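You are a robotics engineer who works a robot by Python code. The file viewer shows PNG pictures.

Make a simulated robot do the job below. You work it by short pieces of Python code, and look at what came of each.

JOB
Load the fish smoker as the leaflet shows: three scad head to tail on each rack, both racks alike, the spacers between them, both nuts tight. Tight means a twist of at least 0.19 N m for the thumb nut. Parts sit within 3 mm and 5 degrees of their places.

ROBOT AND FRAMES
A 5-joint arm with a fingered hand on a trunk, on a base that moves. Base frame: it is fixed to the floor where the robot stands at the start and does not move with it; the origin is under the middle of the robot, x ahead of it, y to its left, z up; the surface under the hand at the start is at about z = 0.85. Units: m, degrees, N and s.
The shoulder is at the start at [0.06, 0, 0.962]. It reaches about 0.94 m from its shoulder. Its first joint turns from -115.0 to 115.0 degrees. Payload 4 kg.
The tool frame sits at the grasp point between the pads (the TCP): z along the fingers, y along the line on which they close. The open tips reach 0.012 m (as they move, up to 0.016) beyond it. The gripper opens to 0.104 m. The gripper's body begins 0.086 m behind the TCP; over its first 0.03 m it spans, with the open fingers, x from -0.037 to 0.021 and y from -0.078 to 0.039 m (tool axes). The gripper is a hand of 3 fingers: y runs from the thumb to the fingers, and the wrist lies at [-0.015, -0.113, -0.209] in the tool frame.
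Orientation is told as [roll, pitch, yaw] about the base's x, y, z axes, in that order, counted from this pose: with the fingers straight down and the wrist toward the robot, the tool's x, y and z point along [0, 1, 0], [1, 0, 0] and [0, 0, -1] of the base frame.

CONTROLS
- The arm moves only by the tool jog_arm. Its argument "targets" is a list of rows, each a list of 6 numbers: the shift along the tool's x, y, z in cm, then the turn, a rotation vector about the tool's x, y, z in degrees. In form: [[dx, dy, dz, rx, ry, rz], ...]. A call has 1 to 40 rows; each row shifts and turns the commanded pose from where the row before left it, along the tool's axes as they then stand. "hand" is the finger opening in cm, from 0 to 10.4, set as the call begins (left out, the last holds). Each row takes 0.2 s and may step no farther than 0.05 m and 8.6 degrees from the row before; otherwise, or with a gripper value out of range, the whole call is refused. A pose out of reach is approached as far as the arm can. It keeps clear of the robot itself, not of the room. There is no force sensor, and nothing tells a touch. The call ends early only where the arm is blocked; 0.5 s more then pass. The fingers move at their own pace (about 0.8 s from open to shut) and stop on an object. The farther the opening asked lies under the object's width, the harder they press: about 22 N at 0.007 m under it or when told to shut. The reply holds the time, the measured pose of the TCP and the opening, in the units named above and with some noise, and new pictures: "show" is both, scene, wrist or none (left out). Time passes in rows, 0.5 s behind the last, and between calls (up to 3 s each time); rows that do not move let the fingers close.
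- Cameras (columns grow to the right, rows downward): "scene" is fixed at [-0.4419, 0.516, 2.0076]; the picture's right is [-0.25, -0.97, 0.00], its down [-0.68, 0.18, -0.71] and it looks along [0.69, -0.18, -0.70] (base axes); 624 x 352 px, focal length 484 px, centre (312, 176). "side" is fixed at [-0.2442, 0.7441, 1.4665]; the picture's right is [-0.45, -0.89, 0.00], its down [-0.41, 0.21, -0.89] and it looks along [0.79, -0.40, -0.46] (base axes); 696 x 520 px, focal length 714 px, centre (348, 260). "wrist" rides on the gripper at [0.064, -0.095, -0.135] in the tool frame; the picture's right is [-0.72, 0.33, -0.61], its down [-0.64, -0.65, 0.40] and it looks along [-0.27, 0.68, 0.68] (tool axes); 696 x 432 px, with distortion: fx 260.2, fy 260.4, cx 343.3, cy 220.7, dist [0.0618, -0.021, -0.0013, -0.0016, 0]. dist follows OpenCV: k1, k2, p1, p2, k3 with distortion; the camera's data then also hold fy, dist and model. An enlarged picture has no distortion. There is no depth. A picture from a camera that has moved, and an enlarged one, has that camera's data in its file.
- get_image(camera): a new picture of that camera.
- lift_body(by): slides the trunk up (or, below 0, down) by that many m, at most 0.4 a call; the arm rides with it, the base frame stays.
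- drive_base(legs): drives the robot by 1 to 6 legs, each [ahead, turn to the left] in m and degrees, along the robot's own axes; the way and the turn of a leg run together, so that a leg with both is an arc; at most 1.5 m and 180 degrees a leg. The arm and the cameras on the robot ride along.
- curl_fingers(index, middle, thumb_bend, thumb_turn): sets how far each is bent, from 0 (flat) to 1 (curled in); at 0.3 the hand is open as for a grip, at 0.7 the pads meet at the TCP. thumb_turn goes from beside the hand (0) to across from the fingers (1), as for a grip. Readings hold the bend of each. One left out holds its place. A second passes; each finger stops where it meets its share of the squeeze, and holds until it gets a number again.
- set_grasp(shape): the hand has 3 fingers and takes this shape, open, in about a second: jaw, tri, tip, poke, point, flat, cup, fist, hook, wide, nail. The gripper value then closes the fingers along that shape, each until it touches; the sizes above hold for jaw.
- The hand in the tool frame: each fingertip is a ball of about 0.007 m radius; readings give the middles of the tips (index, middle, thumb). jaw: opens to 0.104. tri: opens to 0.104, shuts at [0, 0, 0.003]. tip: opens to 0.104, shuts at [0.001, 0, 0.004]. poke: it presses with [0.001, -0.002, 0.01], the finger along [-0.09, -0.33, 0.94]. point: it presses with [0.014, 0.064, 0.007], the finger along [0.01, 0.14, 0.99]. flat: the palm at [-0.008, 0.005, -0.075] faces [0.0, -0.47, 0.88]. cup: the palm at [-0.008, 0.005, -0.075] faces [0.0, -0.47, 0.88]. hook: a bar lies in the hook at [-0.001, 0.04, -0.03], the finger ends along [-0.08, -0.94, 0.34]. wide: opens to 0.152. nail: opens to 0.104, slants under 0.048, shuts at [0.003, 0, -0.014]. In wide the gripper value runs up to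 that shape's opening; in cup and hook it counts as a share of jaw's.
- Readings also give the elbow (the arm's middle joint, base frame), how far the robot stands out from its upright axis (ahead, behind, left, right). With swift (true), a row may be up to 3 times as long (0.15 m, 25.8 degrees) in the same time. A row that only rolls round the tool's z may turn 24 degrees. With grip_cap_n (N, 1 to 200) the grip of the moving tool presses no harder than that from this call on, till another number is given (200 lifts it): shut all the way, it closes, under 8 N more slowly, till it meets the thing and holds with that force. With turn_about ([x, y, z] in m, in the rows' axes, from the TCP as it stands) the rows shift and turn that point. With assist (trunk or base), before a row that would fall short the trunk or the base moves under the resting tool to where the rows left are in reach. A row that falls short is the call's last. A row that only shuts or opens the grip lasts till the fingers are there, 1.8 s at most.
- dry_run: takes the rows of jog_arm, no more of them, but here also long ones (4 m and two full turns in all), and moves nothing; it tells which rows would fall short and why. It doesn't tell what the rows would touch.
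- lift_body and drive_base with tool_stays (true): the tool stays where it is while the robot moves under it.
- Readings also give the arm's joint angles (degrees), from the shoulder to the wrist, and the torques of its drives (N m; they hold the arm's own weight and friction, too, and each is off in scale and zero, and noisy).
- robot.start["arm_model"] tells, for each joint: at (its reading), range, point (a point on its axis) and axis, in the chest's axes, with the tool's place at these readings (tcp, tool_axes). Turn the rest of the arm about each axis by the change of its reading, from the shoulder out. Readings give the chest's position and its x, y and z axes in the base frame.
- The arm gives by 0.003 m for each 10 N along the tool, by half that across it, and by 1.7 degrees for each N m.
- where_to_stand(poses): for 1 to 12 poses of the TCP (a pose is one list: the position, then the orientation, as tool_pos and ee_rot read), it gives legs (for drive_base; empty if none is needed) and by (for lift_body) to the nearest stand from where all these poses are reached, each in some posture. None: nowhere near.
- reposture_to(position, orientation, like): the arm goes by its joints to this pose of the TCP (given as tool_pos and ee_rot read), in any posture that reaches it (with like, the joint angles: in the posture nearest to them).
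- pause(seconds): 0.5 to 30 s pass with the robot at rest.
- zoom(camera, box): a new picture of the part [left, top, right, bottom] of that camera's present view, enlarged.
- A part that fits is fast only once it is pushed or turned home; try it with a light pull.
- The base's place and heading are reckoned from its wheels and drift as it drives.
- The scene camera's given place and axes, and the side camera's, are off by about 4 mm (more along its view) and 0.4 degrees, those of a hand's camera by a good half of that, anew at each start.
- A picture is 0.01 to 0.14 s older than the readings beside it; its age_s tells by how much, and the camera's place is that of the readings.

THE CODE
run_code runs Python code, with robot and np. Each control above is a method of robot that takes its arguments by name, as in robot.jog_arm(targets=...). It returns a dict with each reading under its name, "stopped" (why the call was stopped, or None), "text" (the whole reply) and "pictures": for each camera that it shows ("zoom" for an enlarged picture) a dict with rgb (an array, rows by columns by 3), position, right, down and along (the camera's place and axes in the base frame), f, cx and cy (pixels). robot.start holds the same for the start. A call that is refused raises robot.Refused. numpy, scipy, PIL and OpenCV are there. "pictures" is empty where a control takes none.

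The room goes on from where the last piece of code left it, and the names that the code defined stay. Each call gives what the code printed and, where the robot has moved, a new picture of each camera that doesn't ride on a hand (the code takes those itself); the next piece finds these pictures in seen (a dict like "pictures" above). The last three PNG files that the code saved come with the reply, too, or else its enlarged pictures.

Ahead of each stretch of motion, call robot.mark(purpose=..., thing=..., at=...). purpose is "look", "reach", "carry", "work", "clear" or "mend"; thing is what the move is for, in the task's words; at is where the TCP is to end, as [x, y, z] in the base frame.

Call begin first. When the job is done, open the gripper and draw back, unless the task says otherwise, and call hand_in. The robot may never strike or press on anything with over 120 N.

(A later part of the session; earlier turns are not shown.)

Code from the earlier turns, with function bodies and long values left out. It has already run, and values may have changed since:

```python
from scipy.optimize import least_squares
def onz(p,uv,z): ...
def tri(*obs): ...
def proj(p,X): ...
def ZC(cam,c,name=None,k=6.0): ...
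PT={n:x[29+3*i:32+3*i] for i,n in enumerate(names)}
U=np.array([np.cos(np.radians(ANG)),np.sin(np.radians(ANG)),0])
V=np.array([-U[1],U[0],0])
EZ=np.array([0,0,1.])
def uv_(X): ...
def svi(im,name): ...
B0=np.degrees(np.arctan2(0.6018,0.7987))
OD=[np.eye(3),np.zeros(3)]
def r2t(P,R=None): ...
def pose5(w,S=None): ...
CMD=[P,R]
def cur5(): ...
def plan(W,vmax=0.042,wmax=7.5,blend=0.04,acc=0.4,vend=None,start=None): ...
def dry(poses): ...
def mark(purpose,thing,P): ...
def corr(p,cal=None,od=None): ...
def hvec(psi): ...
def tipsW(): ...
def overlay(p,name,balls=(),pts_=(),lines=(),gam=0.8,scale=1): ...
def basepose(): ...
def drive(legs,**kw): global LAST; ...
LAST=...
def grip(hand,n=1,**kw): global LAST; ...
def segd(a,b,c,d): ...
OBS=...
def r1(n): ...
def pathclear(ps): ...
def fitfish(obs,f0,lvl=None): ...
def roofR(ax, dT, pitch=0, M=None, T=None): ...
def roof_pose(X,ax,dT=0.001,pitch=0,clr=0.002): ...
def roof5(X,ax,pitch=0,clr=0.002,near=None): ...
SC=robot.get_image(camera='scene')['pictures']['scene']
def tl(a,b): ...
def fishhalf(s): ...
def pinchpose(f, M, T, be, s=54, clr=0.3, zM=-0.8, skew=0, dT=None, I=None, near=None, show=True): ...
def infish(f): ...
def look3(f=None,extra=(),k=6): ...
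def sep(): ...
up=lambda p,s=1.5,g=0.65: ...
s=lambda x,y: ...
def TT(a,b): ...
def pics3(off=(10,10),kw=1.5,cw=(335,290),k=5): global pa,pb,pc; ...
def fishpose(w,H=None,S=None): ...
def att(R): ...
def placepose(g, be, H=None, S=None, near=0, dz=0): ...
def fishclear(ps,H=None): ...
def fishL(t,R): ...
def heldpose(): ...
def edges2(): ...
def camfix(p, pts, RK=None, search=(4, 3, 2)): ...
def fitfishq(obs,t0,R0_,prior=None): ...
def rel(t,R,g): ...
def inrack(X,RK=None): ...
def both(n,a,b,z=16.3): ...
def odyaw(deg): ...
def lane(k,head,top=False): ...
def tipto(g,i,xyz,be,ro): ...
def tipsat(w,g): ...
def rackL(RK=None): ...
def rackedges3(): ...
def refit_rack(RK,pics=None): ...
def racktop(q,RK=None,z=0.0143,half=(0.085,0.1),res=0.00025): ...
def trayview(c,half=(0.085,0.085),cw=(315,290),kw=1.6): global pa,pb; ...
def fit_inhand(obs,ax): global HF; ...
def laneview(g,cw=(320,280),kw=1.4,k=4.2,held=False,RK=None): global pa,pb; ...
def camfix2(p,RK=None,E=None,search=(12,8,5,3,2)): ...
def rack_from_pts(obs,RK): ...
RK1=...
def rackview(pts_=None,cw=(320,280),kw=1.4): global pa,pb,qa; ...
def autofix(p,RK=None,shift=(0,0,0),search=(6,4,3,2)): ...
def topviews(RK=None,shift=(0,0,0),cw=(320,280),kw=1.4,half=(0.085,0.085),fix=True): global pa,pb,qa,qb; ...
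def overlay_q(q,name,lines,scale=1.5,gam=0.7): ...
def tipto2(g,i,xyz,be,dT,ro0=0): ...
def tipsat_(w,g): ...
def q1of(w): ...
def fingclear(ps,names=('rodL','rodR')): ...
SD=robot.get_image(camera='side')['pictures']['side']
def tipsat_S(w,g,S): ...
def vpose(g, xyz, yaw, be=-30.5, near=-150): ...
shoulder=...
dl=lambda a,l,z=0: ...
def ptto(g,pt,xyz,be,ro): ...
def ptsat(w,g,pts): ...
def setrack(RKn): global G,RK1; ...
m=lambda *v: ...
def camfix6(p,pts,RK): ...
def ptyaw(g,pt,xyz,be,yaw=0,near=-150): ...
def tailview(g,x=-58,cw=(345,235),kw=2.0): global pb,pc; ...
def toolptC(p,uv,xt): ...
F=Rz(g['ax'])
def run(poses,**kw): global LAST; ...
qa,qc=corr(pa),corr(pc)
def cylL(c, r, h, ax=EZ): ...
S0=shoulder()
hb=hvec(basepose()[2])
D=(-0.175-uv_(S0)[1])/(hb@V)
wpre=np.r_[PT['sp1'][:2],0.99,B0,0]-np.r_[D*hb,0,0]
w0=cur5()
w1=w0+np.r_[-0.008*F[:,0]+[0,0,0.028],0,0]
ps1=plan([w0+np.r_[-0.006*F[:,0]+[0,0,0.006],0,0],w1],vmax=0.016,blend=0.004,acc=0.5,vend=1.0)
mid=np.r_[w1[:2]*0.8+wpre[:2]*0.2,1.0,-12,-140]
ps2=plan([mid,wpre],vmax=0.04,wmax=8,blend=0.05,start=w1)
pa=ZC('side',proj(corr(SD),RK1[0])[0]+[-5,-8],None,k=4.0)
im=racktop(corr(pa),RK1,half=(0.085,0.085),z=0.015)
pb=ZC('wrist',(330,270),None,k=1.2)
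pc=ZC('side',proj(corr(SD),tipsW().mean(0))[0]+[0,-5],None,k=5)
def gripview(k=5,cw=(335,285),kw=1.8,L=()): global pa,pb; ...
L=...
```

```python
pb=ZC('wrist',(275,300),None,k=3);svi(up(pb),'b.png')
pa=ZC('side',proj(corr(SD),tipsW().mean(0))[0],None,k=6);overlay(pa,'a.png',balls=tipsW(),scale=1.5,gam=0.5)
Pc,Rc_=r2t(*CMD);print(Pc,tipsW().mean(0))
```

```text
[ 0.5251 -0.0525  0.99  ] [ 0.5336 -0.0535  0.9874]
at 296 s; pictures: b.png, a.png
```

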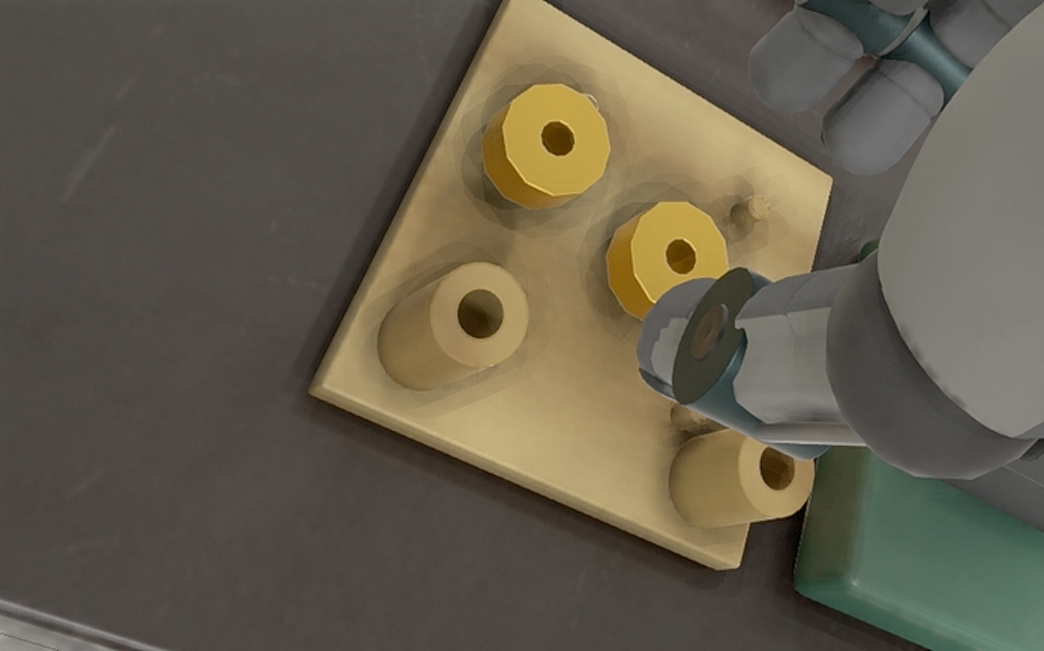

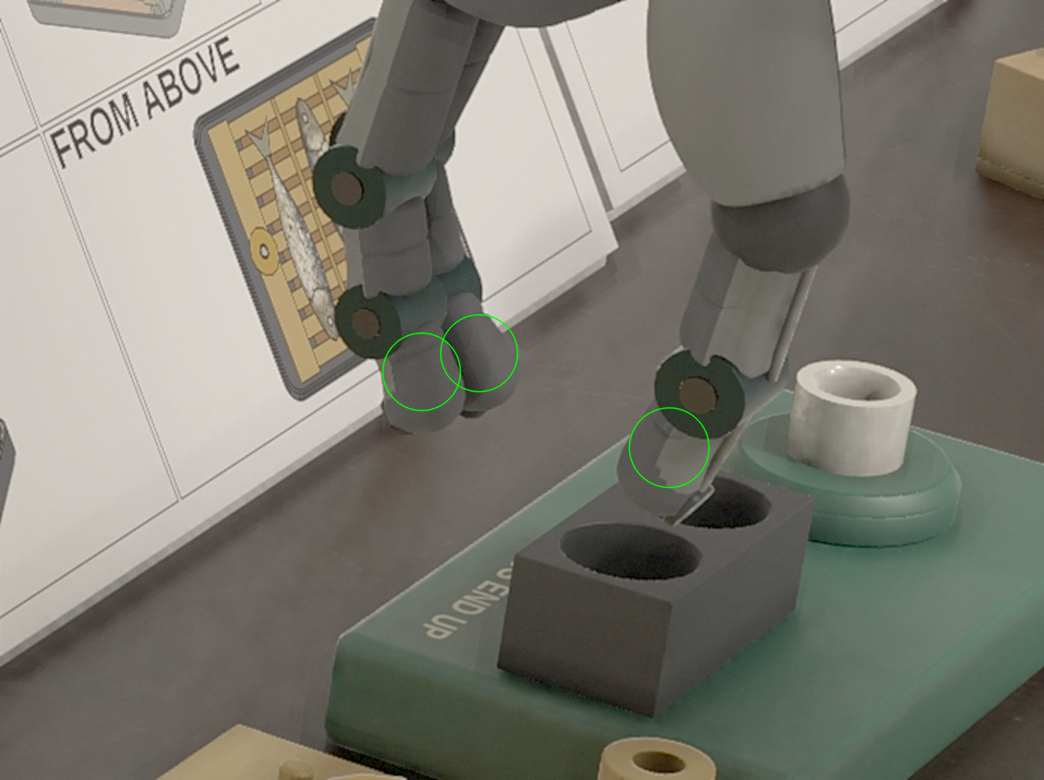

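```python
qb=corr(pb);d=[]
for n,uv in (('nut1',s(557,138)),('nut2',s(680,256)),('sp1',s(480,313)),('sp2',s(777,467))):
    e=PT[n]-onz(qb,uv,PT[n][2]);d.append(e);print(n,(1000*uv_(e)).round(1))
print(uv_(np.array(pb['position'])-(CMD[0]+CMD[1]@[0.064,-0.095,-0.135]))*1000)
dd=np.mean(d,0);OD[1]=OD[1]+dd*[1,1,0]
def jawat(X,off=(-0.0025,0.001)):  # straight-down pose whose grip centre is X
    w=np.r_[X,B0,0]
    for i in range(4): w[:3]=X-pose5(w)[1]@[off[0],off[1],0]
    return w
wg=jawat(np.r_[PT['sp1'][:2],0.8815]);wh=wg+[0,0,0.022,0,0];print(q1of(wg),q1of(jawat(PT['sp2'])))
ps=plan([wg+[0,0,0.05,0,0],wh],vmax=0.03,blend=0.02,vend=0.25)
if dry(ps): run(ps);gripview(k=6,kw=2.2,cw=(325,290),L=L)
```

```text
nut1 [-1.  5.  0.]
nut2 [-1.1  4.9  0. ]
sp1 [-1.1  4.3  0. ]
sp2 [-1.   4.7  0. ]
[-0.5164 -2.4957  0.168 ]
98.6 108.1
6 rows: every row is in reach
t 297.3 stopped None | true [ 0.5215 -0.0445  0.9033] uv [ 0.4663 -0.2379] rpy [-0.   0.2 12.5] | err mm [ 0.4 -0.6 -0.2] deg [-0.   0.2 -0.2]
   w 0.0294 bend [0.58, 0.58, 0.59, 1.0] tips [[0.0061, 0.0235, 0.0031], [-0.0109, 0.0233, 0.0041], [0.0002, -0.0244, 0.0028]] q [ 98.8  36.4 131.6 -24.9   0.2] tq [  0.28 -12.93  -2.41  -0.61   0.03] trunk [-0.714, 0.276]
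at 297 s; pictures: scene, side, a.png, b.png
```

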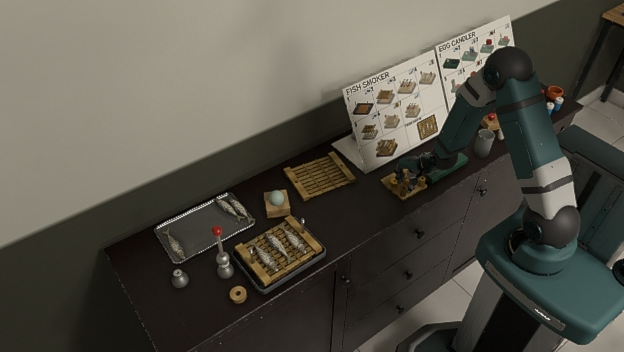

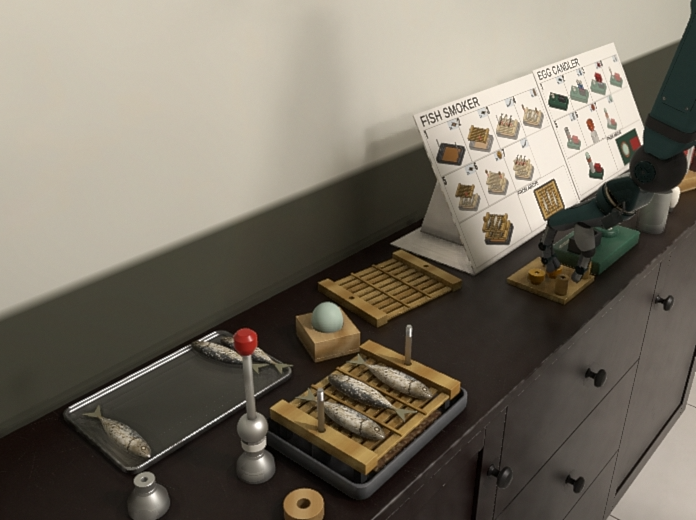

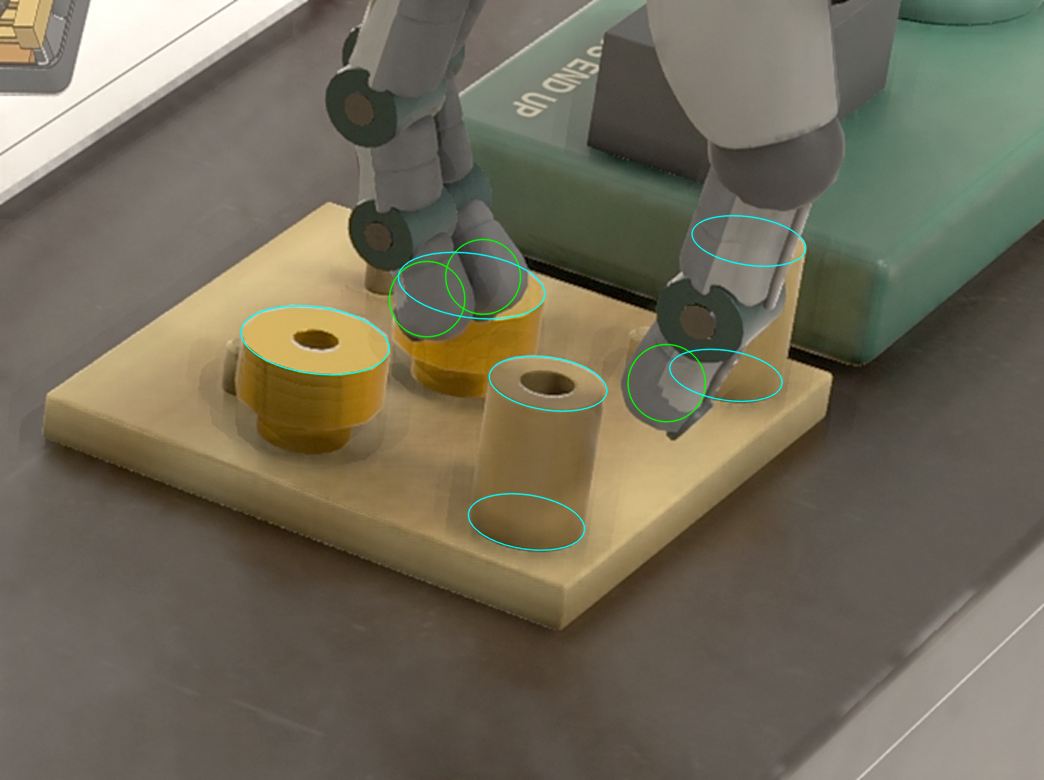

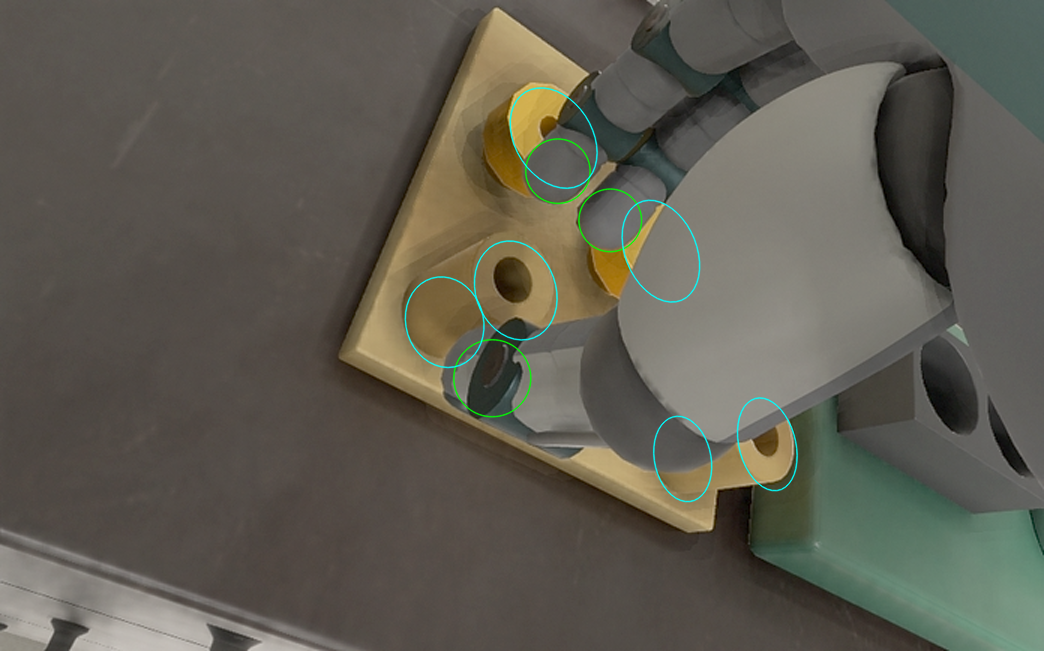

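```python
wg=jawat(np.r_[PT['sp1'][:2],0.8815]+0.0005*U+0.0007*V)
mark('reach','spacer 1',wg)
run(plan([wg],vmax=0.01,acc=0.5,vend=0.3));gripview(k=6,kw=2.6,cw=(335,280),L=L[:2])
```

```text
t 298.8 stopped None | true [ 0.5204 -0.0429  0.8826] uv [ 0.4658 -0.2359] rpy [ 0.1  0.2 12.5] | err mm [-1.   0.2  1.1] deg [ 0.1  0.2 -0.2]
   w 0.0294 bend [0.58, 0.58, 0.59, 1.0] tips [[0.0061, 0.0235, 0.0031], [-0.0109, 0.0233, 0.0041], [0.0002, -0.0244, 0.0028]] q [ 98.6  40.2 130.6 -27.7   0.3] tq [  0.24 -12.99  -2.78  -0.61   0.12] trunk [-0.714, 0.276]
at 299 s; pictures: scene, side, a.png, b.png
```

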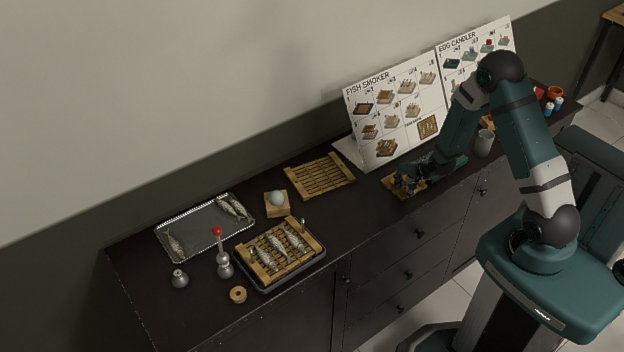

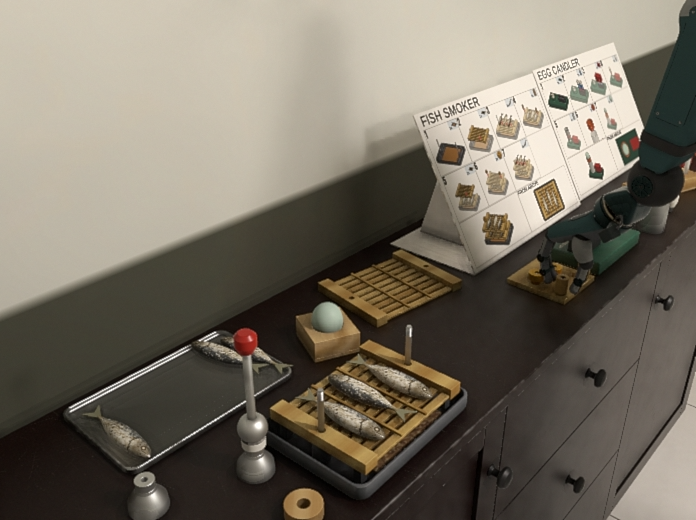

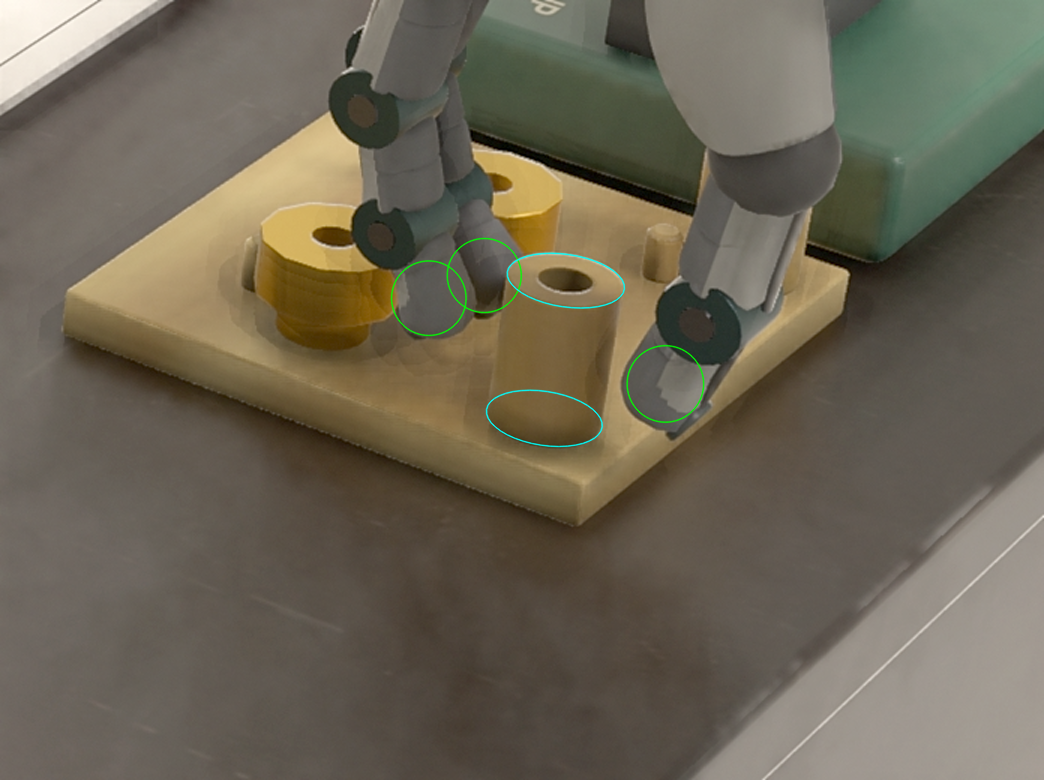

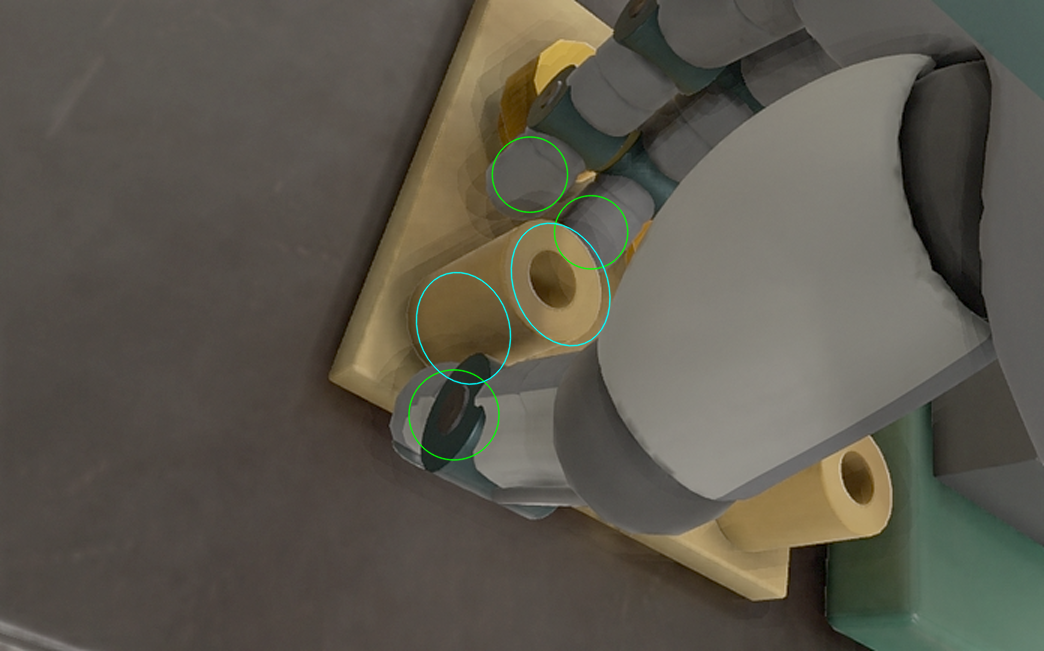

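```python
grip(0,grip_cap_n=10);gripview(k=6,kw=2.6,cw=(335,280),L=L[:2])
```

```text
t 299.9 stopped None | true [ 0.5203 -0.043   0.8822] uv [ 0.4656 -0.236 ] rpy [ 0.1  0.2 12.5] | err mm [-1.1  0.1  0.7] deg [ 0.1  0.2 -0.2]
   w 0.0108 bend [0.66, 0.64, 0.66, 1.0] tips [[0.0056, 0.012, 0.0031], [-0.011, 0.0149, 0.0042], [-0.0001, -0.013, 0.003]] q [ 98.6  40.3 130.6 -27.8   0.3] tq [  0.31 -13.58  -2.24  -0.52   0.13] trunk [-0.714, 0.276]
at 300 s; pictures: scene, side, a.png, b.png
```

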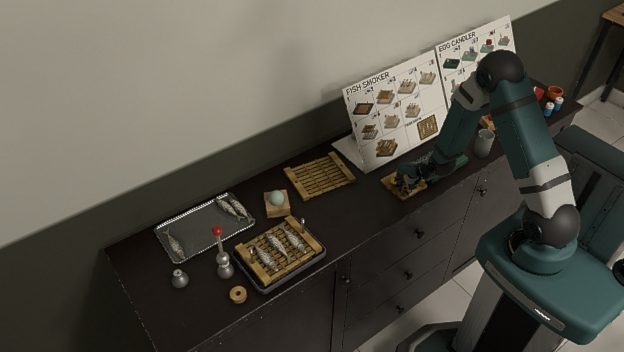

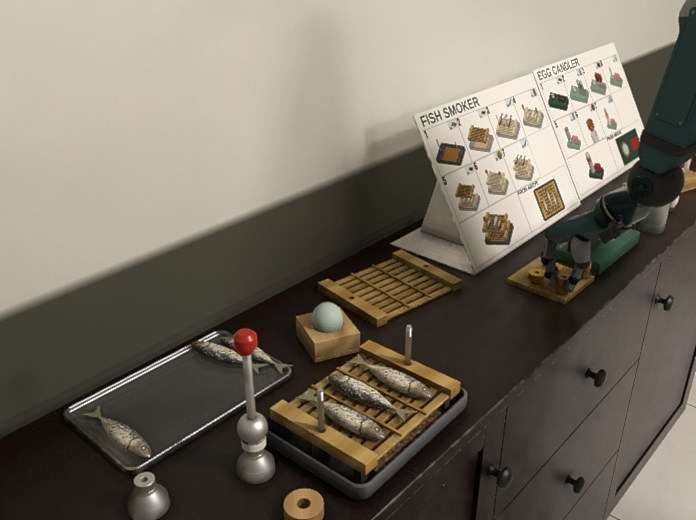

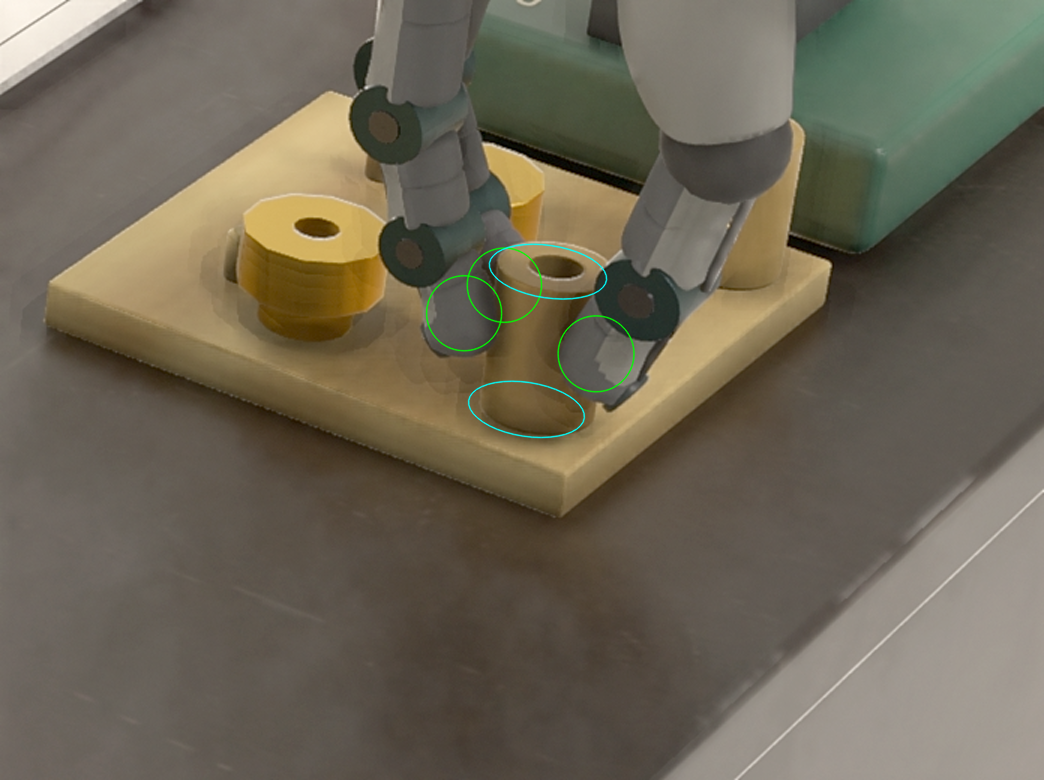

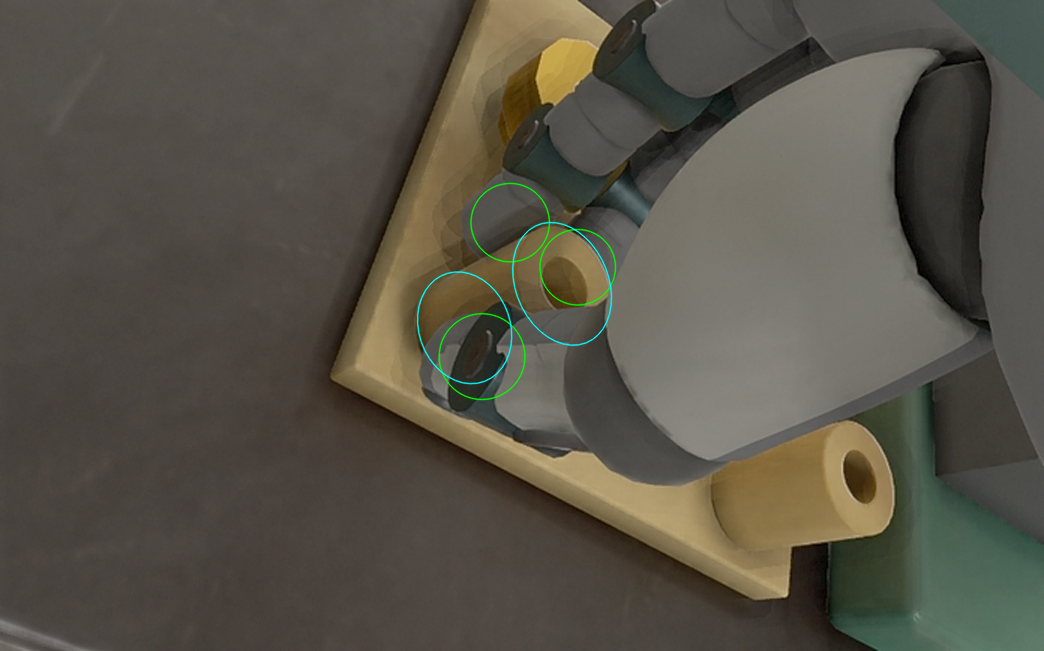

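```python
for n,uv,xt in (('DIP',s(408,254),0.0135),('PIP',s(385,127),0.0145)): print(n,(1000*toolptC(pa,uv,xt)).round(1))
def jawclear(ps,names=('pinhead','pinstem'),op=0):
    caps=[]
    for x in (0.006,-0.011):
        K=np.array([x+0.002*np.sign(x),0.038,-0.082]);Pp=np.array([x,0.033+0.6*op,-0.034]);Dd=np.array([x,0.022+op,-0.011]);caps+=[(K,Pp,0.011),(Pp,Dd,0.009)]
    print('knuckles',min(round(float(segd(P+R@a,P+R@b,*OBS[n][:2])-r-OBS[n][2]),4) for P,R in ps for n in names for a,b,r in caps))
wr=jawat(np.r_[PT['rodL'][:2],0.985],off=(-0.0035,0.0));w0=cur5()
ps=plan([w0+[0,0,0.05,0,0],np.r_[w0[:2]*0.7+wr[:2]*0.3,1.0,B0,0],np.r_[w0[:2]*0.1+wr[:2]*0.9,1.0,B0,0],wr],vmax=0.045,blend=0.04,acc=0.25,vend=0.15)
dry(ps);pathclear(ps);jawclear(ps);jawclear([pose5(wr-[0,0,d,0,0]) for d in (0,0.02,0.04,0.067)],op=0.008);print(q1of(wr))
```

```text
DIP [13.5 19.6 -9.1]
PIP [ 14.5  27.7 -32.8]
19 rows: every row is in reach
clearance (0.034, 'palm', 'pinhead', 'D', 0.574, 'q6', 18) max D 0.574 q6 -21 18
knuckles 0.0152
knuckles 0.0114
45.6
at 300 s; pictures: scene, side
```

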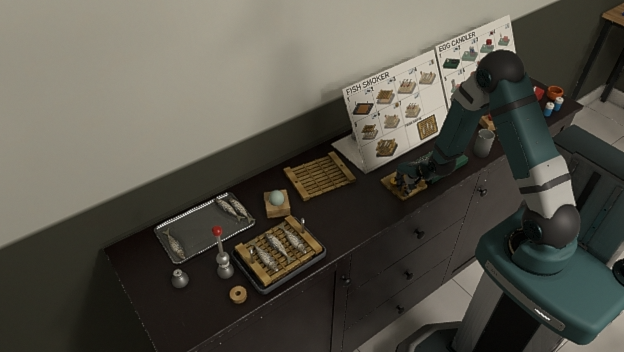

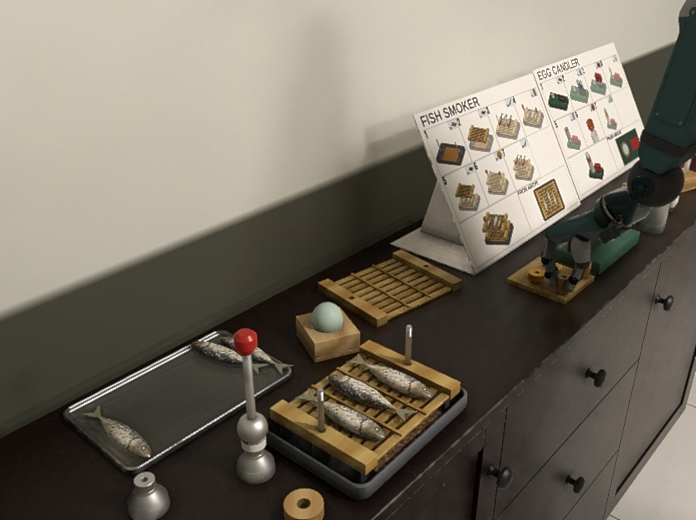

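```python
mark('carry','spacer 1',np.r_[wr[:2],0.918])
run(ps)
def rodview(rod,k=6,cw=(330,290),kw=2.6,L=()):
    global pa,pb,pc
    c=PT[rod]+[0,0,0.012]
    pa=ZC('side',proj(corr(SD),c)[0],None,k=k);overlay(pa,'a.png',lines=L,scale=1.5,gam=0.65)
    pb=ZC('wrist',cw,None,k=kw);overlay(pb,'b.png',lines=L,scale=1.5,gam=0.65)
    pc=ZC('scene',proj(corr(SC),c)[0],None,k=9);overlay(pc,'c.png',lines=L,scale=1.5,gam=0.65)
rodview('rodL')
```

```text
t 304.1 stopped None | true [0.353  0.4761 0.984 ] uv [0.5065 0.3078] rpy [ 0.   0.  65.6] | err mm [-0.4 -0.  -1. ] deg [ 0.   0.  -0.1]
   w 0.0118 bend [0.68, 0.64, 0.66, 1.0] tips [[0.0053, 0.0109, 0.0035], [-0.0122, 0.0142, 0.0032], [0.0018, -0.0128, 0.0037]] q [45.8 49.4 80.9 12.8  0. ] tq [ -0.43 -20.07  -5.8   -0.59   0.15] trunk [-0.714, 0.276]
at 304 s; pictures: scene, side, a.png, b.png, c.png
```

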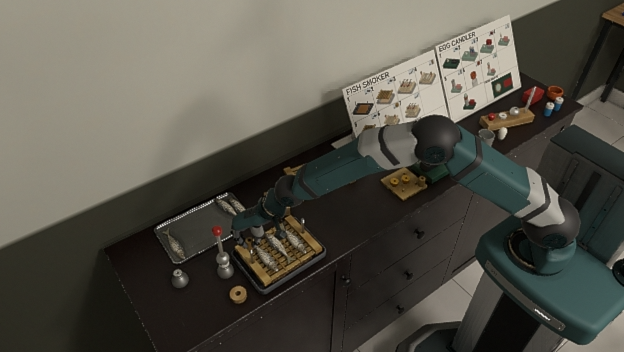

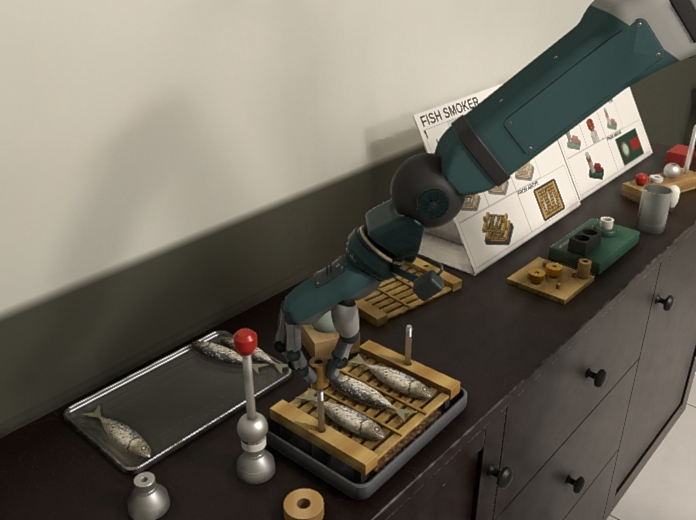

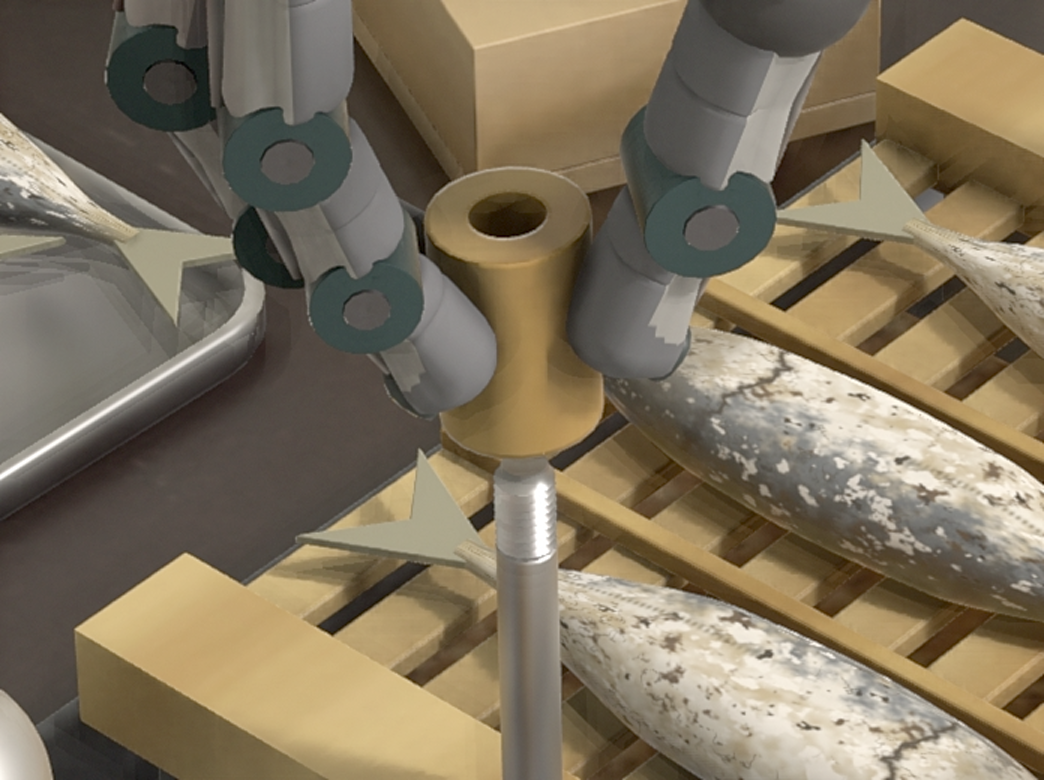

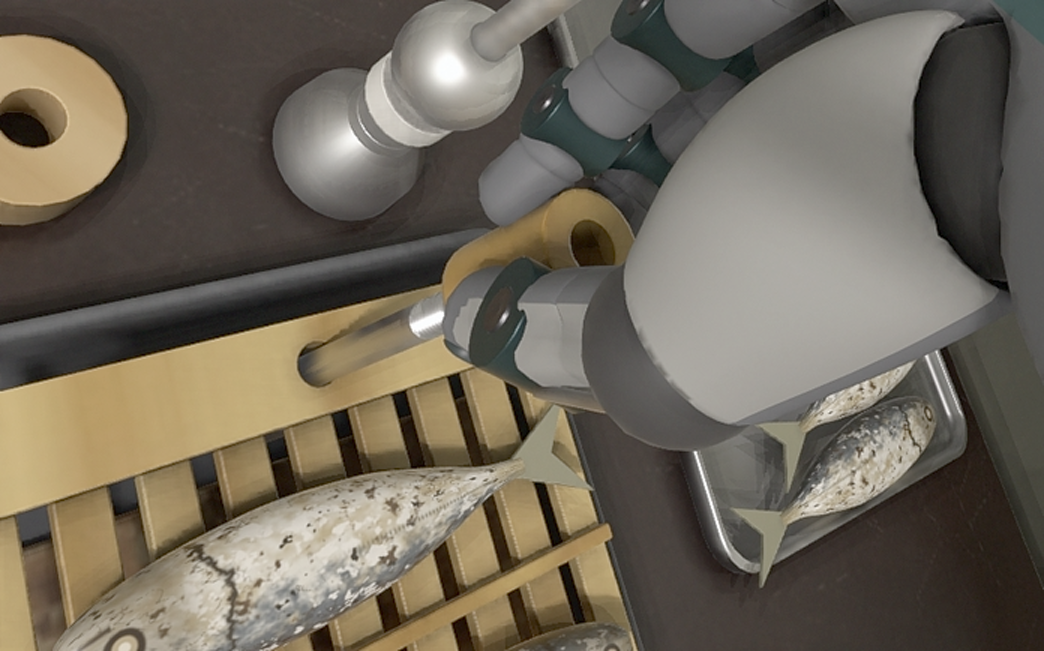

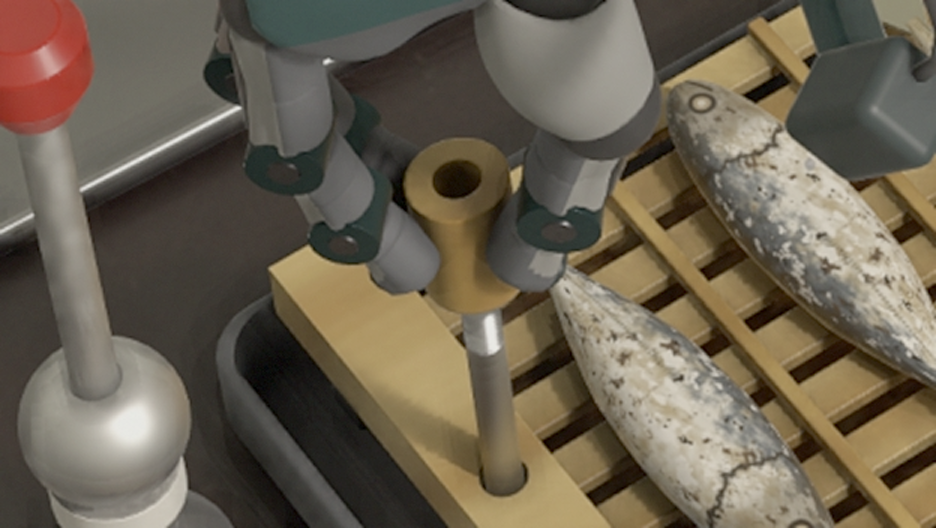

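```python
from scipy.spatial import ConvexHull
def circ(c,r,ax,n=120):
    e1=np.cross(ax,[1,0,0]);e1/=np.linalg.norm(e1);e2=np.cross(ax,e1);a=np.linspace(0,2*np.pi,n,endpoint=False)[:,None]
    return c+r*(np.cos(a)*e1+np.sin(a)*e2)
def silres(q,X,uv):  # signed distance of pixels from the hull of projected points
    p=proj(q,X);E=ConvexHull(p).equations;return (np.atleast_2d(uv)@E[:,:2].T+E[:,2]).max(1)
def shiftcam(q,X,duv):  # turn the camera so that X appears shifted by duv
    q=dict(q);d=(X-q['position'])@q['along'];q['position']=q['position']-(duv[0]*q['right']+duv[1]*q['down'])*d/q['f'];return q
def rodfix(q,rod,pts):  # pts: (height, pixel) on the rod's axis; only the error across the rod is removed
    X=np.array([np.r_[PT[rod][:2],z] for z,_ in pts]);p=proj(q,X);e=np.array([uv for _,uv in pts])-p
    a=proj(q,[PT[rod],PT[rod]-[0,0,0.03]]);t=(a[0]-a[1])/np.linalg.norm(a[0]-a[1]);n=np.array([-t[1],t[0]])
    k=(X[0]-q['position'])@q['along']/q['f']*1000;print('  across',((e@n)*k).round(2),'along',((e@t)*k).round(2))
    return shiftcam(q,X[0],n*(e@n)[0])
qa=rodfix(corr(pa),'rodL',[(0.943,s(527,545))]);qc=rodfix(corr(pc),'rodL',[(0.943,s(485,346)),(0.8957,s(503,480))]);qb=rodfix(corr(pb),'rodL',[(0.943,s(419,319)),(0.8957,s(318,364))])
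def fitcyl(tops,sils,X0,r=0.0105,h=0.0295,zt=None):
    def mk(v): a=np.array([v[3],v[4],1.]);return X0+v[:3],a/np.linalg.norm(a)
    def e(v):
        c,a=mk(v);X=np.r_[circ(c-0.0005*a,r,a),circ(c-(h-0.0005)*a,r,a)];o=[]
        for q,uv in tops: o+=list((proj(q,c)[0]-uv)*(c-q['position'])@np.eye(2) if False else (proj(q,c)[0]-uv)*((c-q['position'])@q['along'])/q['f']*1000)
        for q,uv in sils: o+=list(silres(q,X,np.array(uv))*((c-q['position'])@q['along'])/q['f']*1000)
        if zt: o.append((c[2]-zt)*300)
        return np.array(o)
    r_=least_squares(e,np.zeros(5),x_scale=[1e-3]*3+[0.03]*2);print('res mm',r_.fun.round(2));return mk(r_.x)
c,a=fitcyl([(qa,s(507,215)),(qb,s(592,244)),(qc,s(457,179))],[(qa,[s(425,220),s(593,213),s(441,420),s(604,405),s(522,460),s(470,450),s(580,441),s(507,167)]),(qb,[s(443,283),s(452,258),s(490,232),s(560,194),s(590,187),s(635,240)]),(qc,[s(404,182),s(511,176),s(457,138),s(475,314),s(440,303),s(510,299)])],PT['rodL']+[0,0,0.037])
def relrod(c,a,rod,h=0.0295):
    Rh=pose5(cur5())[1];B=np.c_[Rh[:,0],Rh[:,1],EZ]
    print('top',((c-PT[rod])@B*1000).round(2),'bottom',((c-h*a-PT[rod])@B*1000).round(2),'tilt x,y deg',np.degrees(a@B[:,:2]).round(1))
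relrod(c,a,'rodL')
L=[list(circ(c,0.0105,a,40)),list(circ(c,0.0048,a,40)),list(circ(c-0.0295*a,0.0105,a,40)),[PT['rodL'],PT['rodL']-[0,0,0.06]]]
overlay_q(qa,'a.png',L);overlay_q(qb,'b.png',L);overlay_q(qc,'c.png',L)
```

```text
across [0.29] along [-0.64]
  across [0.76 0.49] along [-1.51 -0.88]
  across [-0.83 -0.7 ] along [-2.23 -0.78]
res mm [ 0.01  0.28  0.56  0.17  0.1   0.22 -0.09  0.25  0.1  -0.1   0.53  0.3   0.31  0.65  0.45  0.01 -0.25 -0.27  0.19 -0.15  0.18 -0.14  0.45  0.12 -0.32 -0.23]
top [-1.82  1.46 37.06] bottom [-1.59  0.07  7.59] tilt x,y deg [-0.4  2.7]
at 304 s; pictures: a.png, b.png, c.png
```

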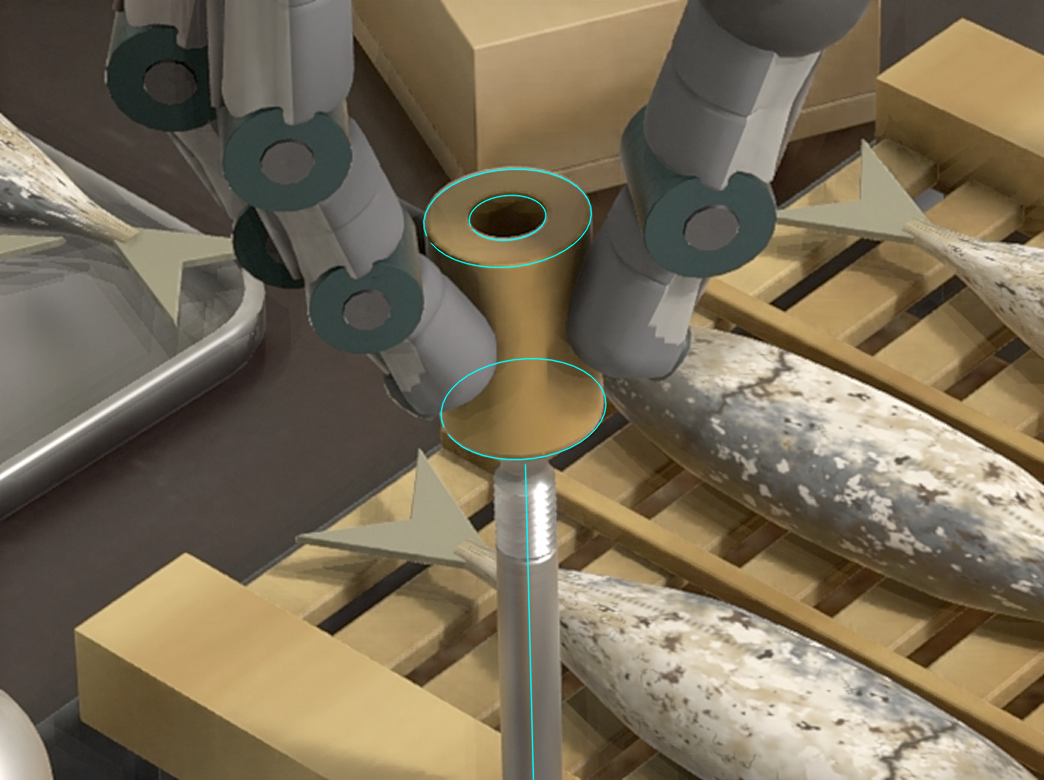

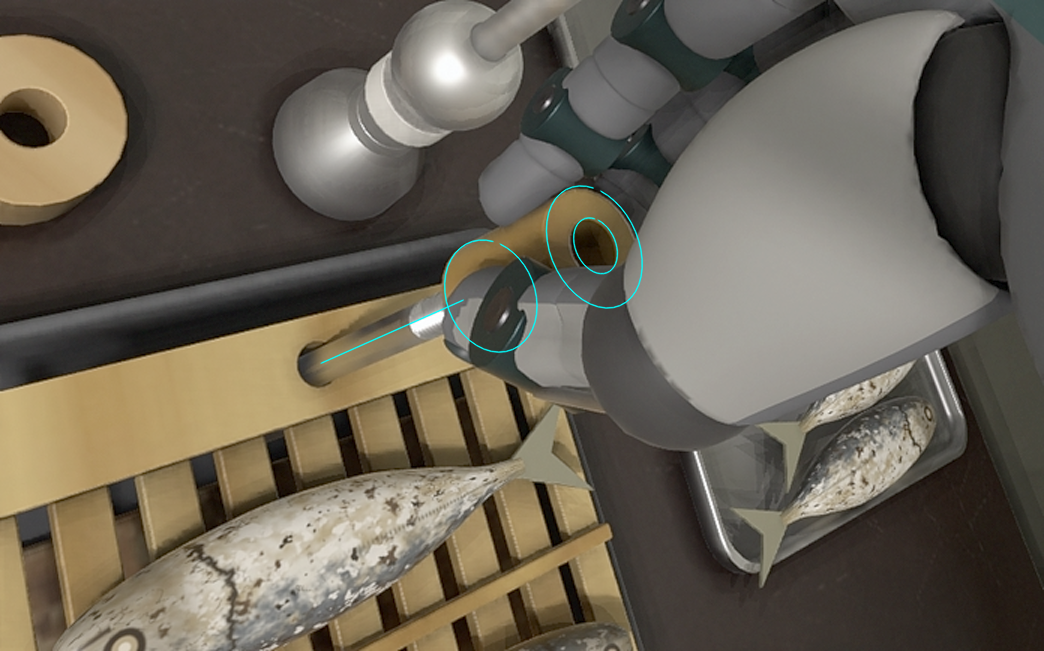

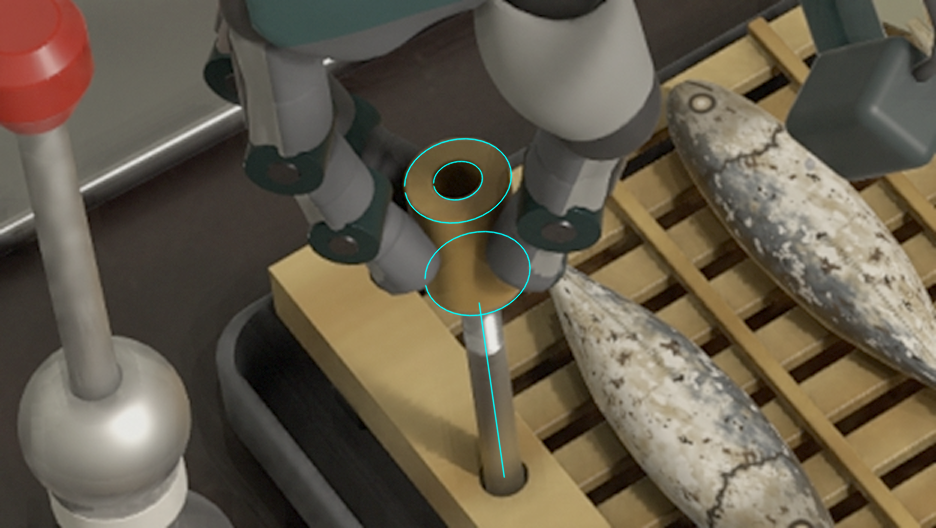

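```python
Pc,Rc_=r2t(*CMD);HS=(Rc_.T@(c-0.0295*a-Pc),Rc_.T@a)
def cylto(X,H=None,free_roll=True,w0=None):
    H=H or HS;w0=cur5() if w0 is None else w0
    def e(v):
        P,R=pose5(v);return np.r_[1000*(P+R@H[0]-X),50*(R@H[1])[:2]]
    return least_squares(e,w0,x_scale=[1e-3]*3+[1,1]).x
W=[cylto(PT['rodL']+[0,0,z]) for z in (0.003,-0.008)];print(W)
ps=plan(W,vmax=0.004,wmax=1.5,blend=0.001,acc=0.6);print(len(ps))
run(ps);rodview('rodL')
```

```text
[array([ 0.3513,  0.4757,  0.9803, 39.6961, -0.6877]), array([ 0.3513,  0.4757,  0.9693, 39.6961, -0.6877])]
6
t 305.7 stopped None | true [0.3512 0.4748 0.9685] uv [0.5043 0.3074] rpy [-0.5 -2.7 66.2] | err mm [-0.1 -0.9 -0.8] deg [-0.  -0.1 -0.2]
   w 0.0115 bend [0.68, 0.64, 0.66, 1.0] tips [[0.0053, 0.0109, 0.0035], [-0.0105, 0.015, 0.0039], [0.0004, -0.0119, 0.003]] q [45.7 49.9 83.9  6.3 -0.7] tq [ -0.22 -19.36  -6.12  -0.65   0.1 ] trunk [-0.714, 0.276]
at 306 s; pictures: scene, side, a.png, b.png, c.png
```

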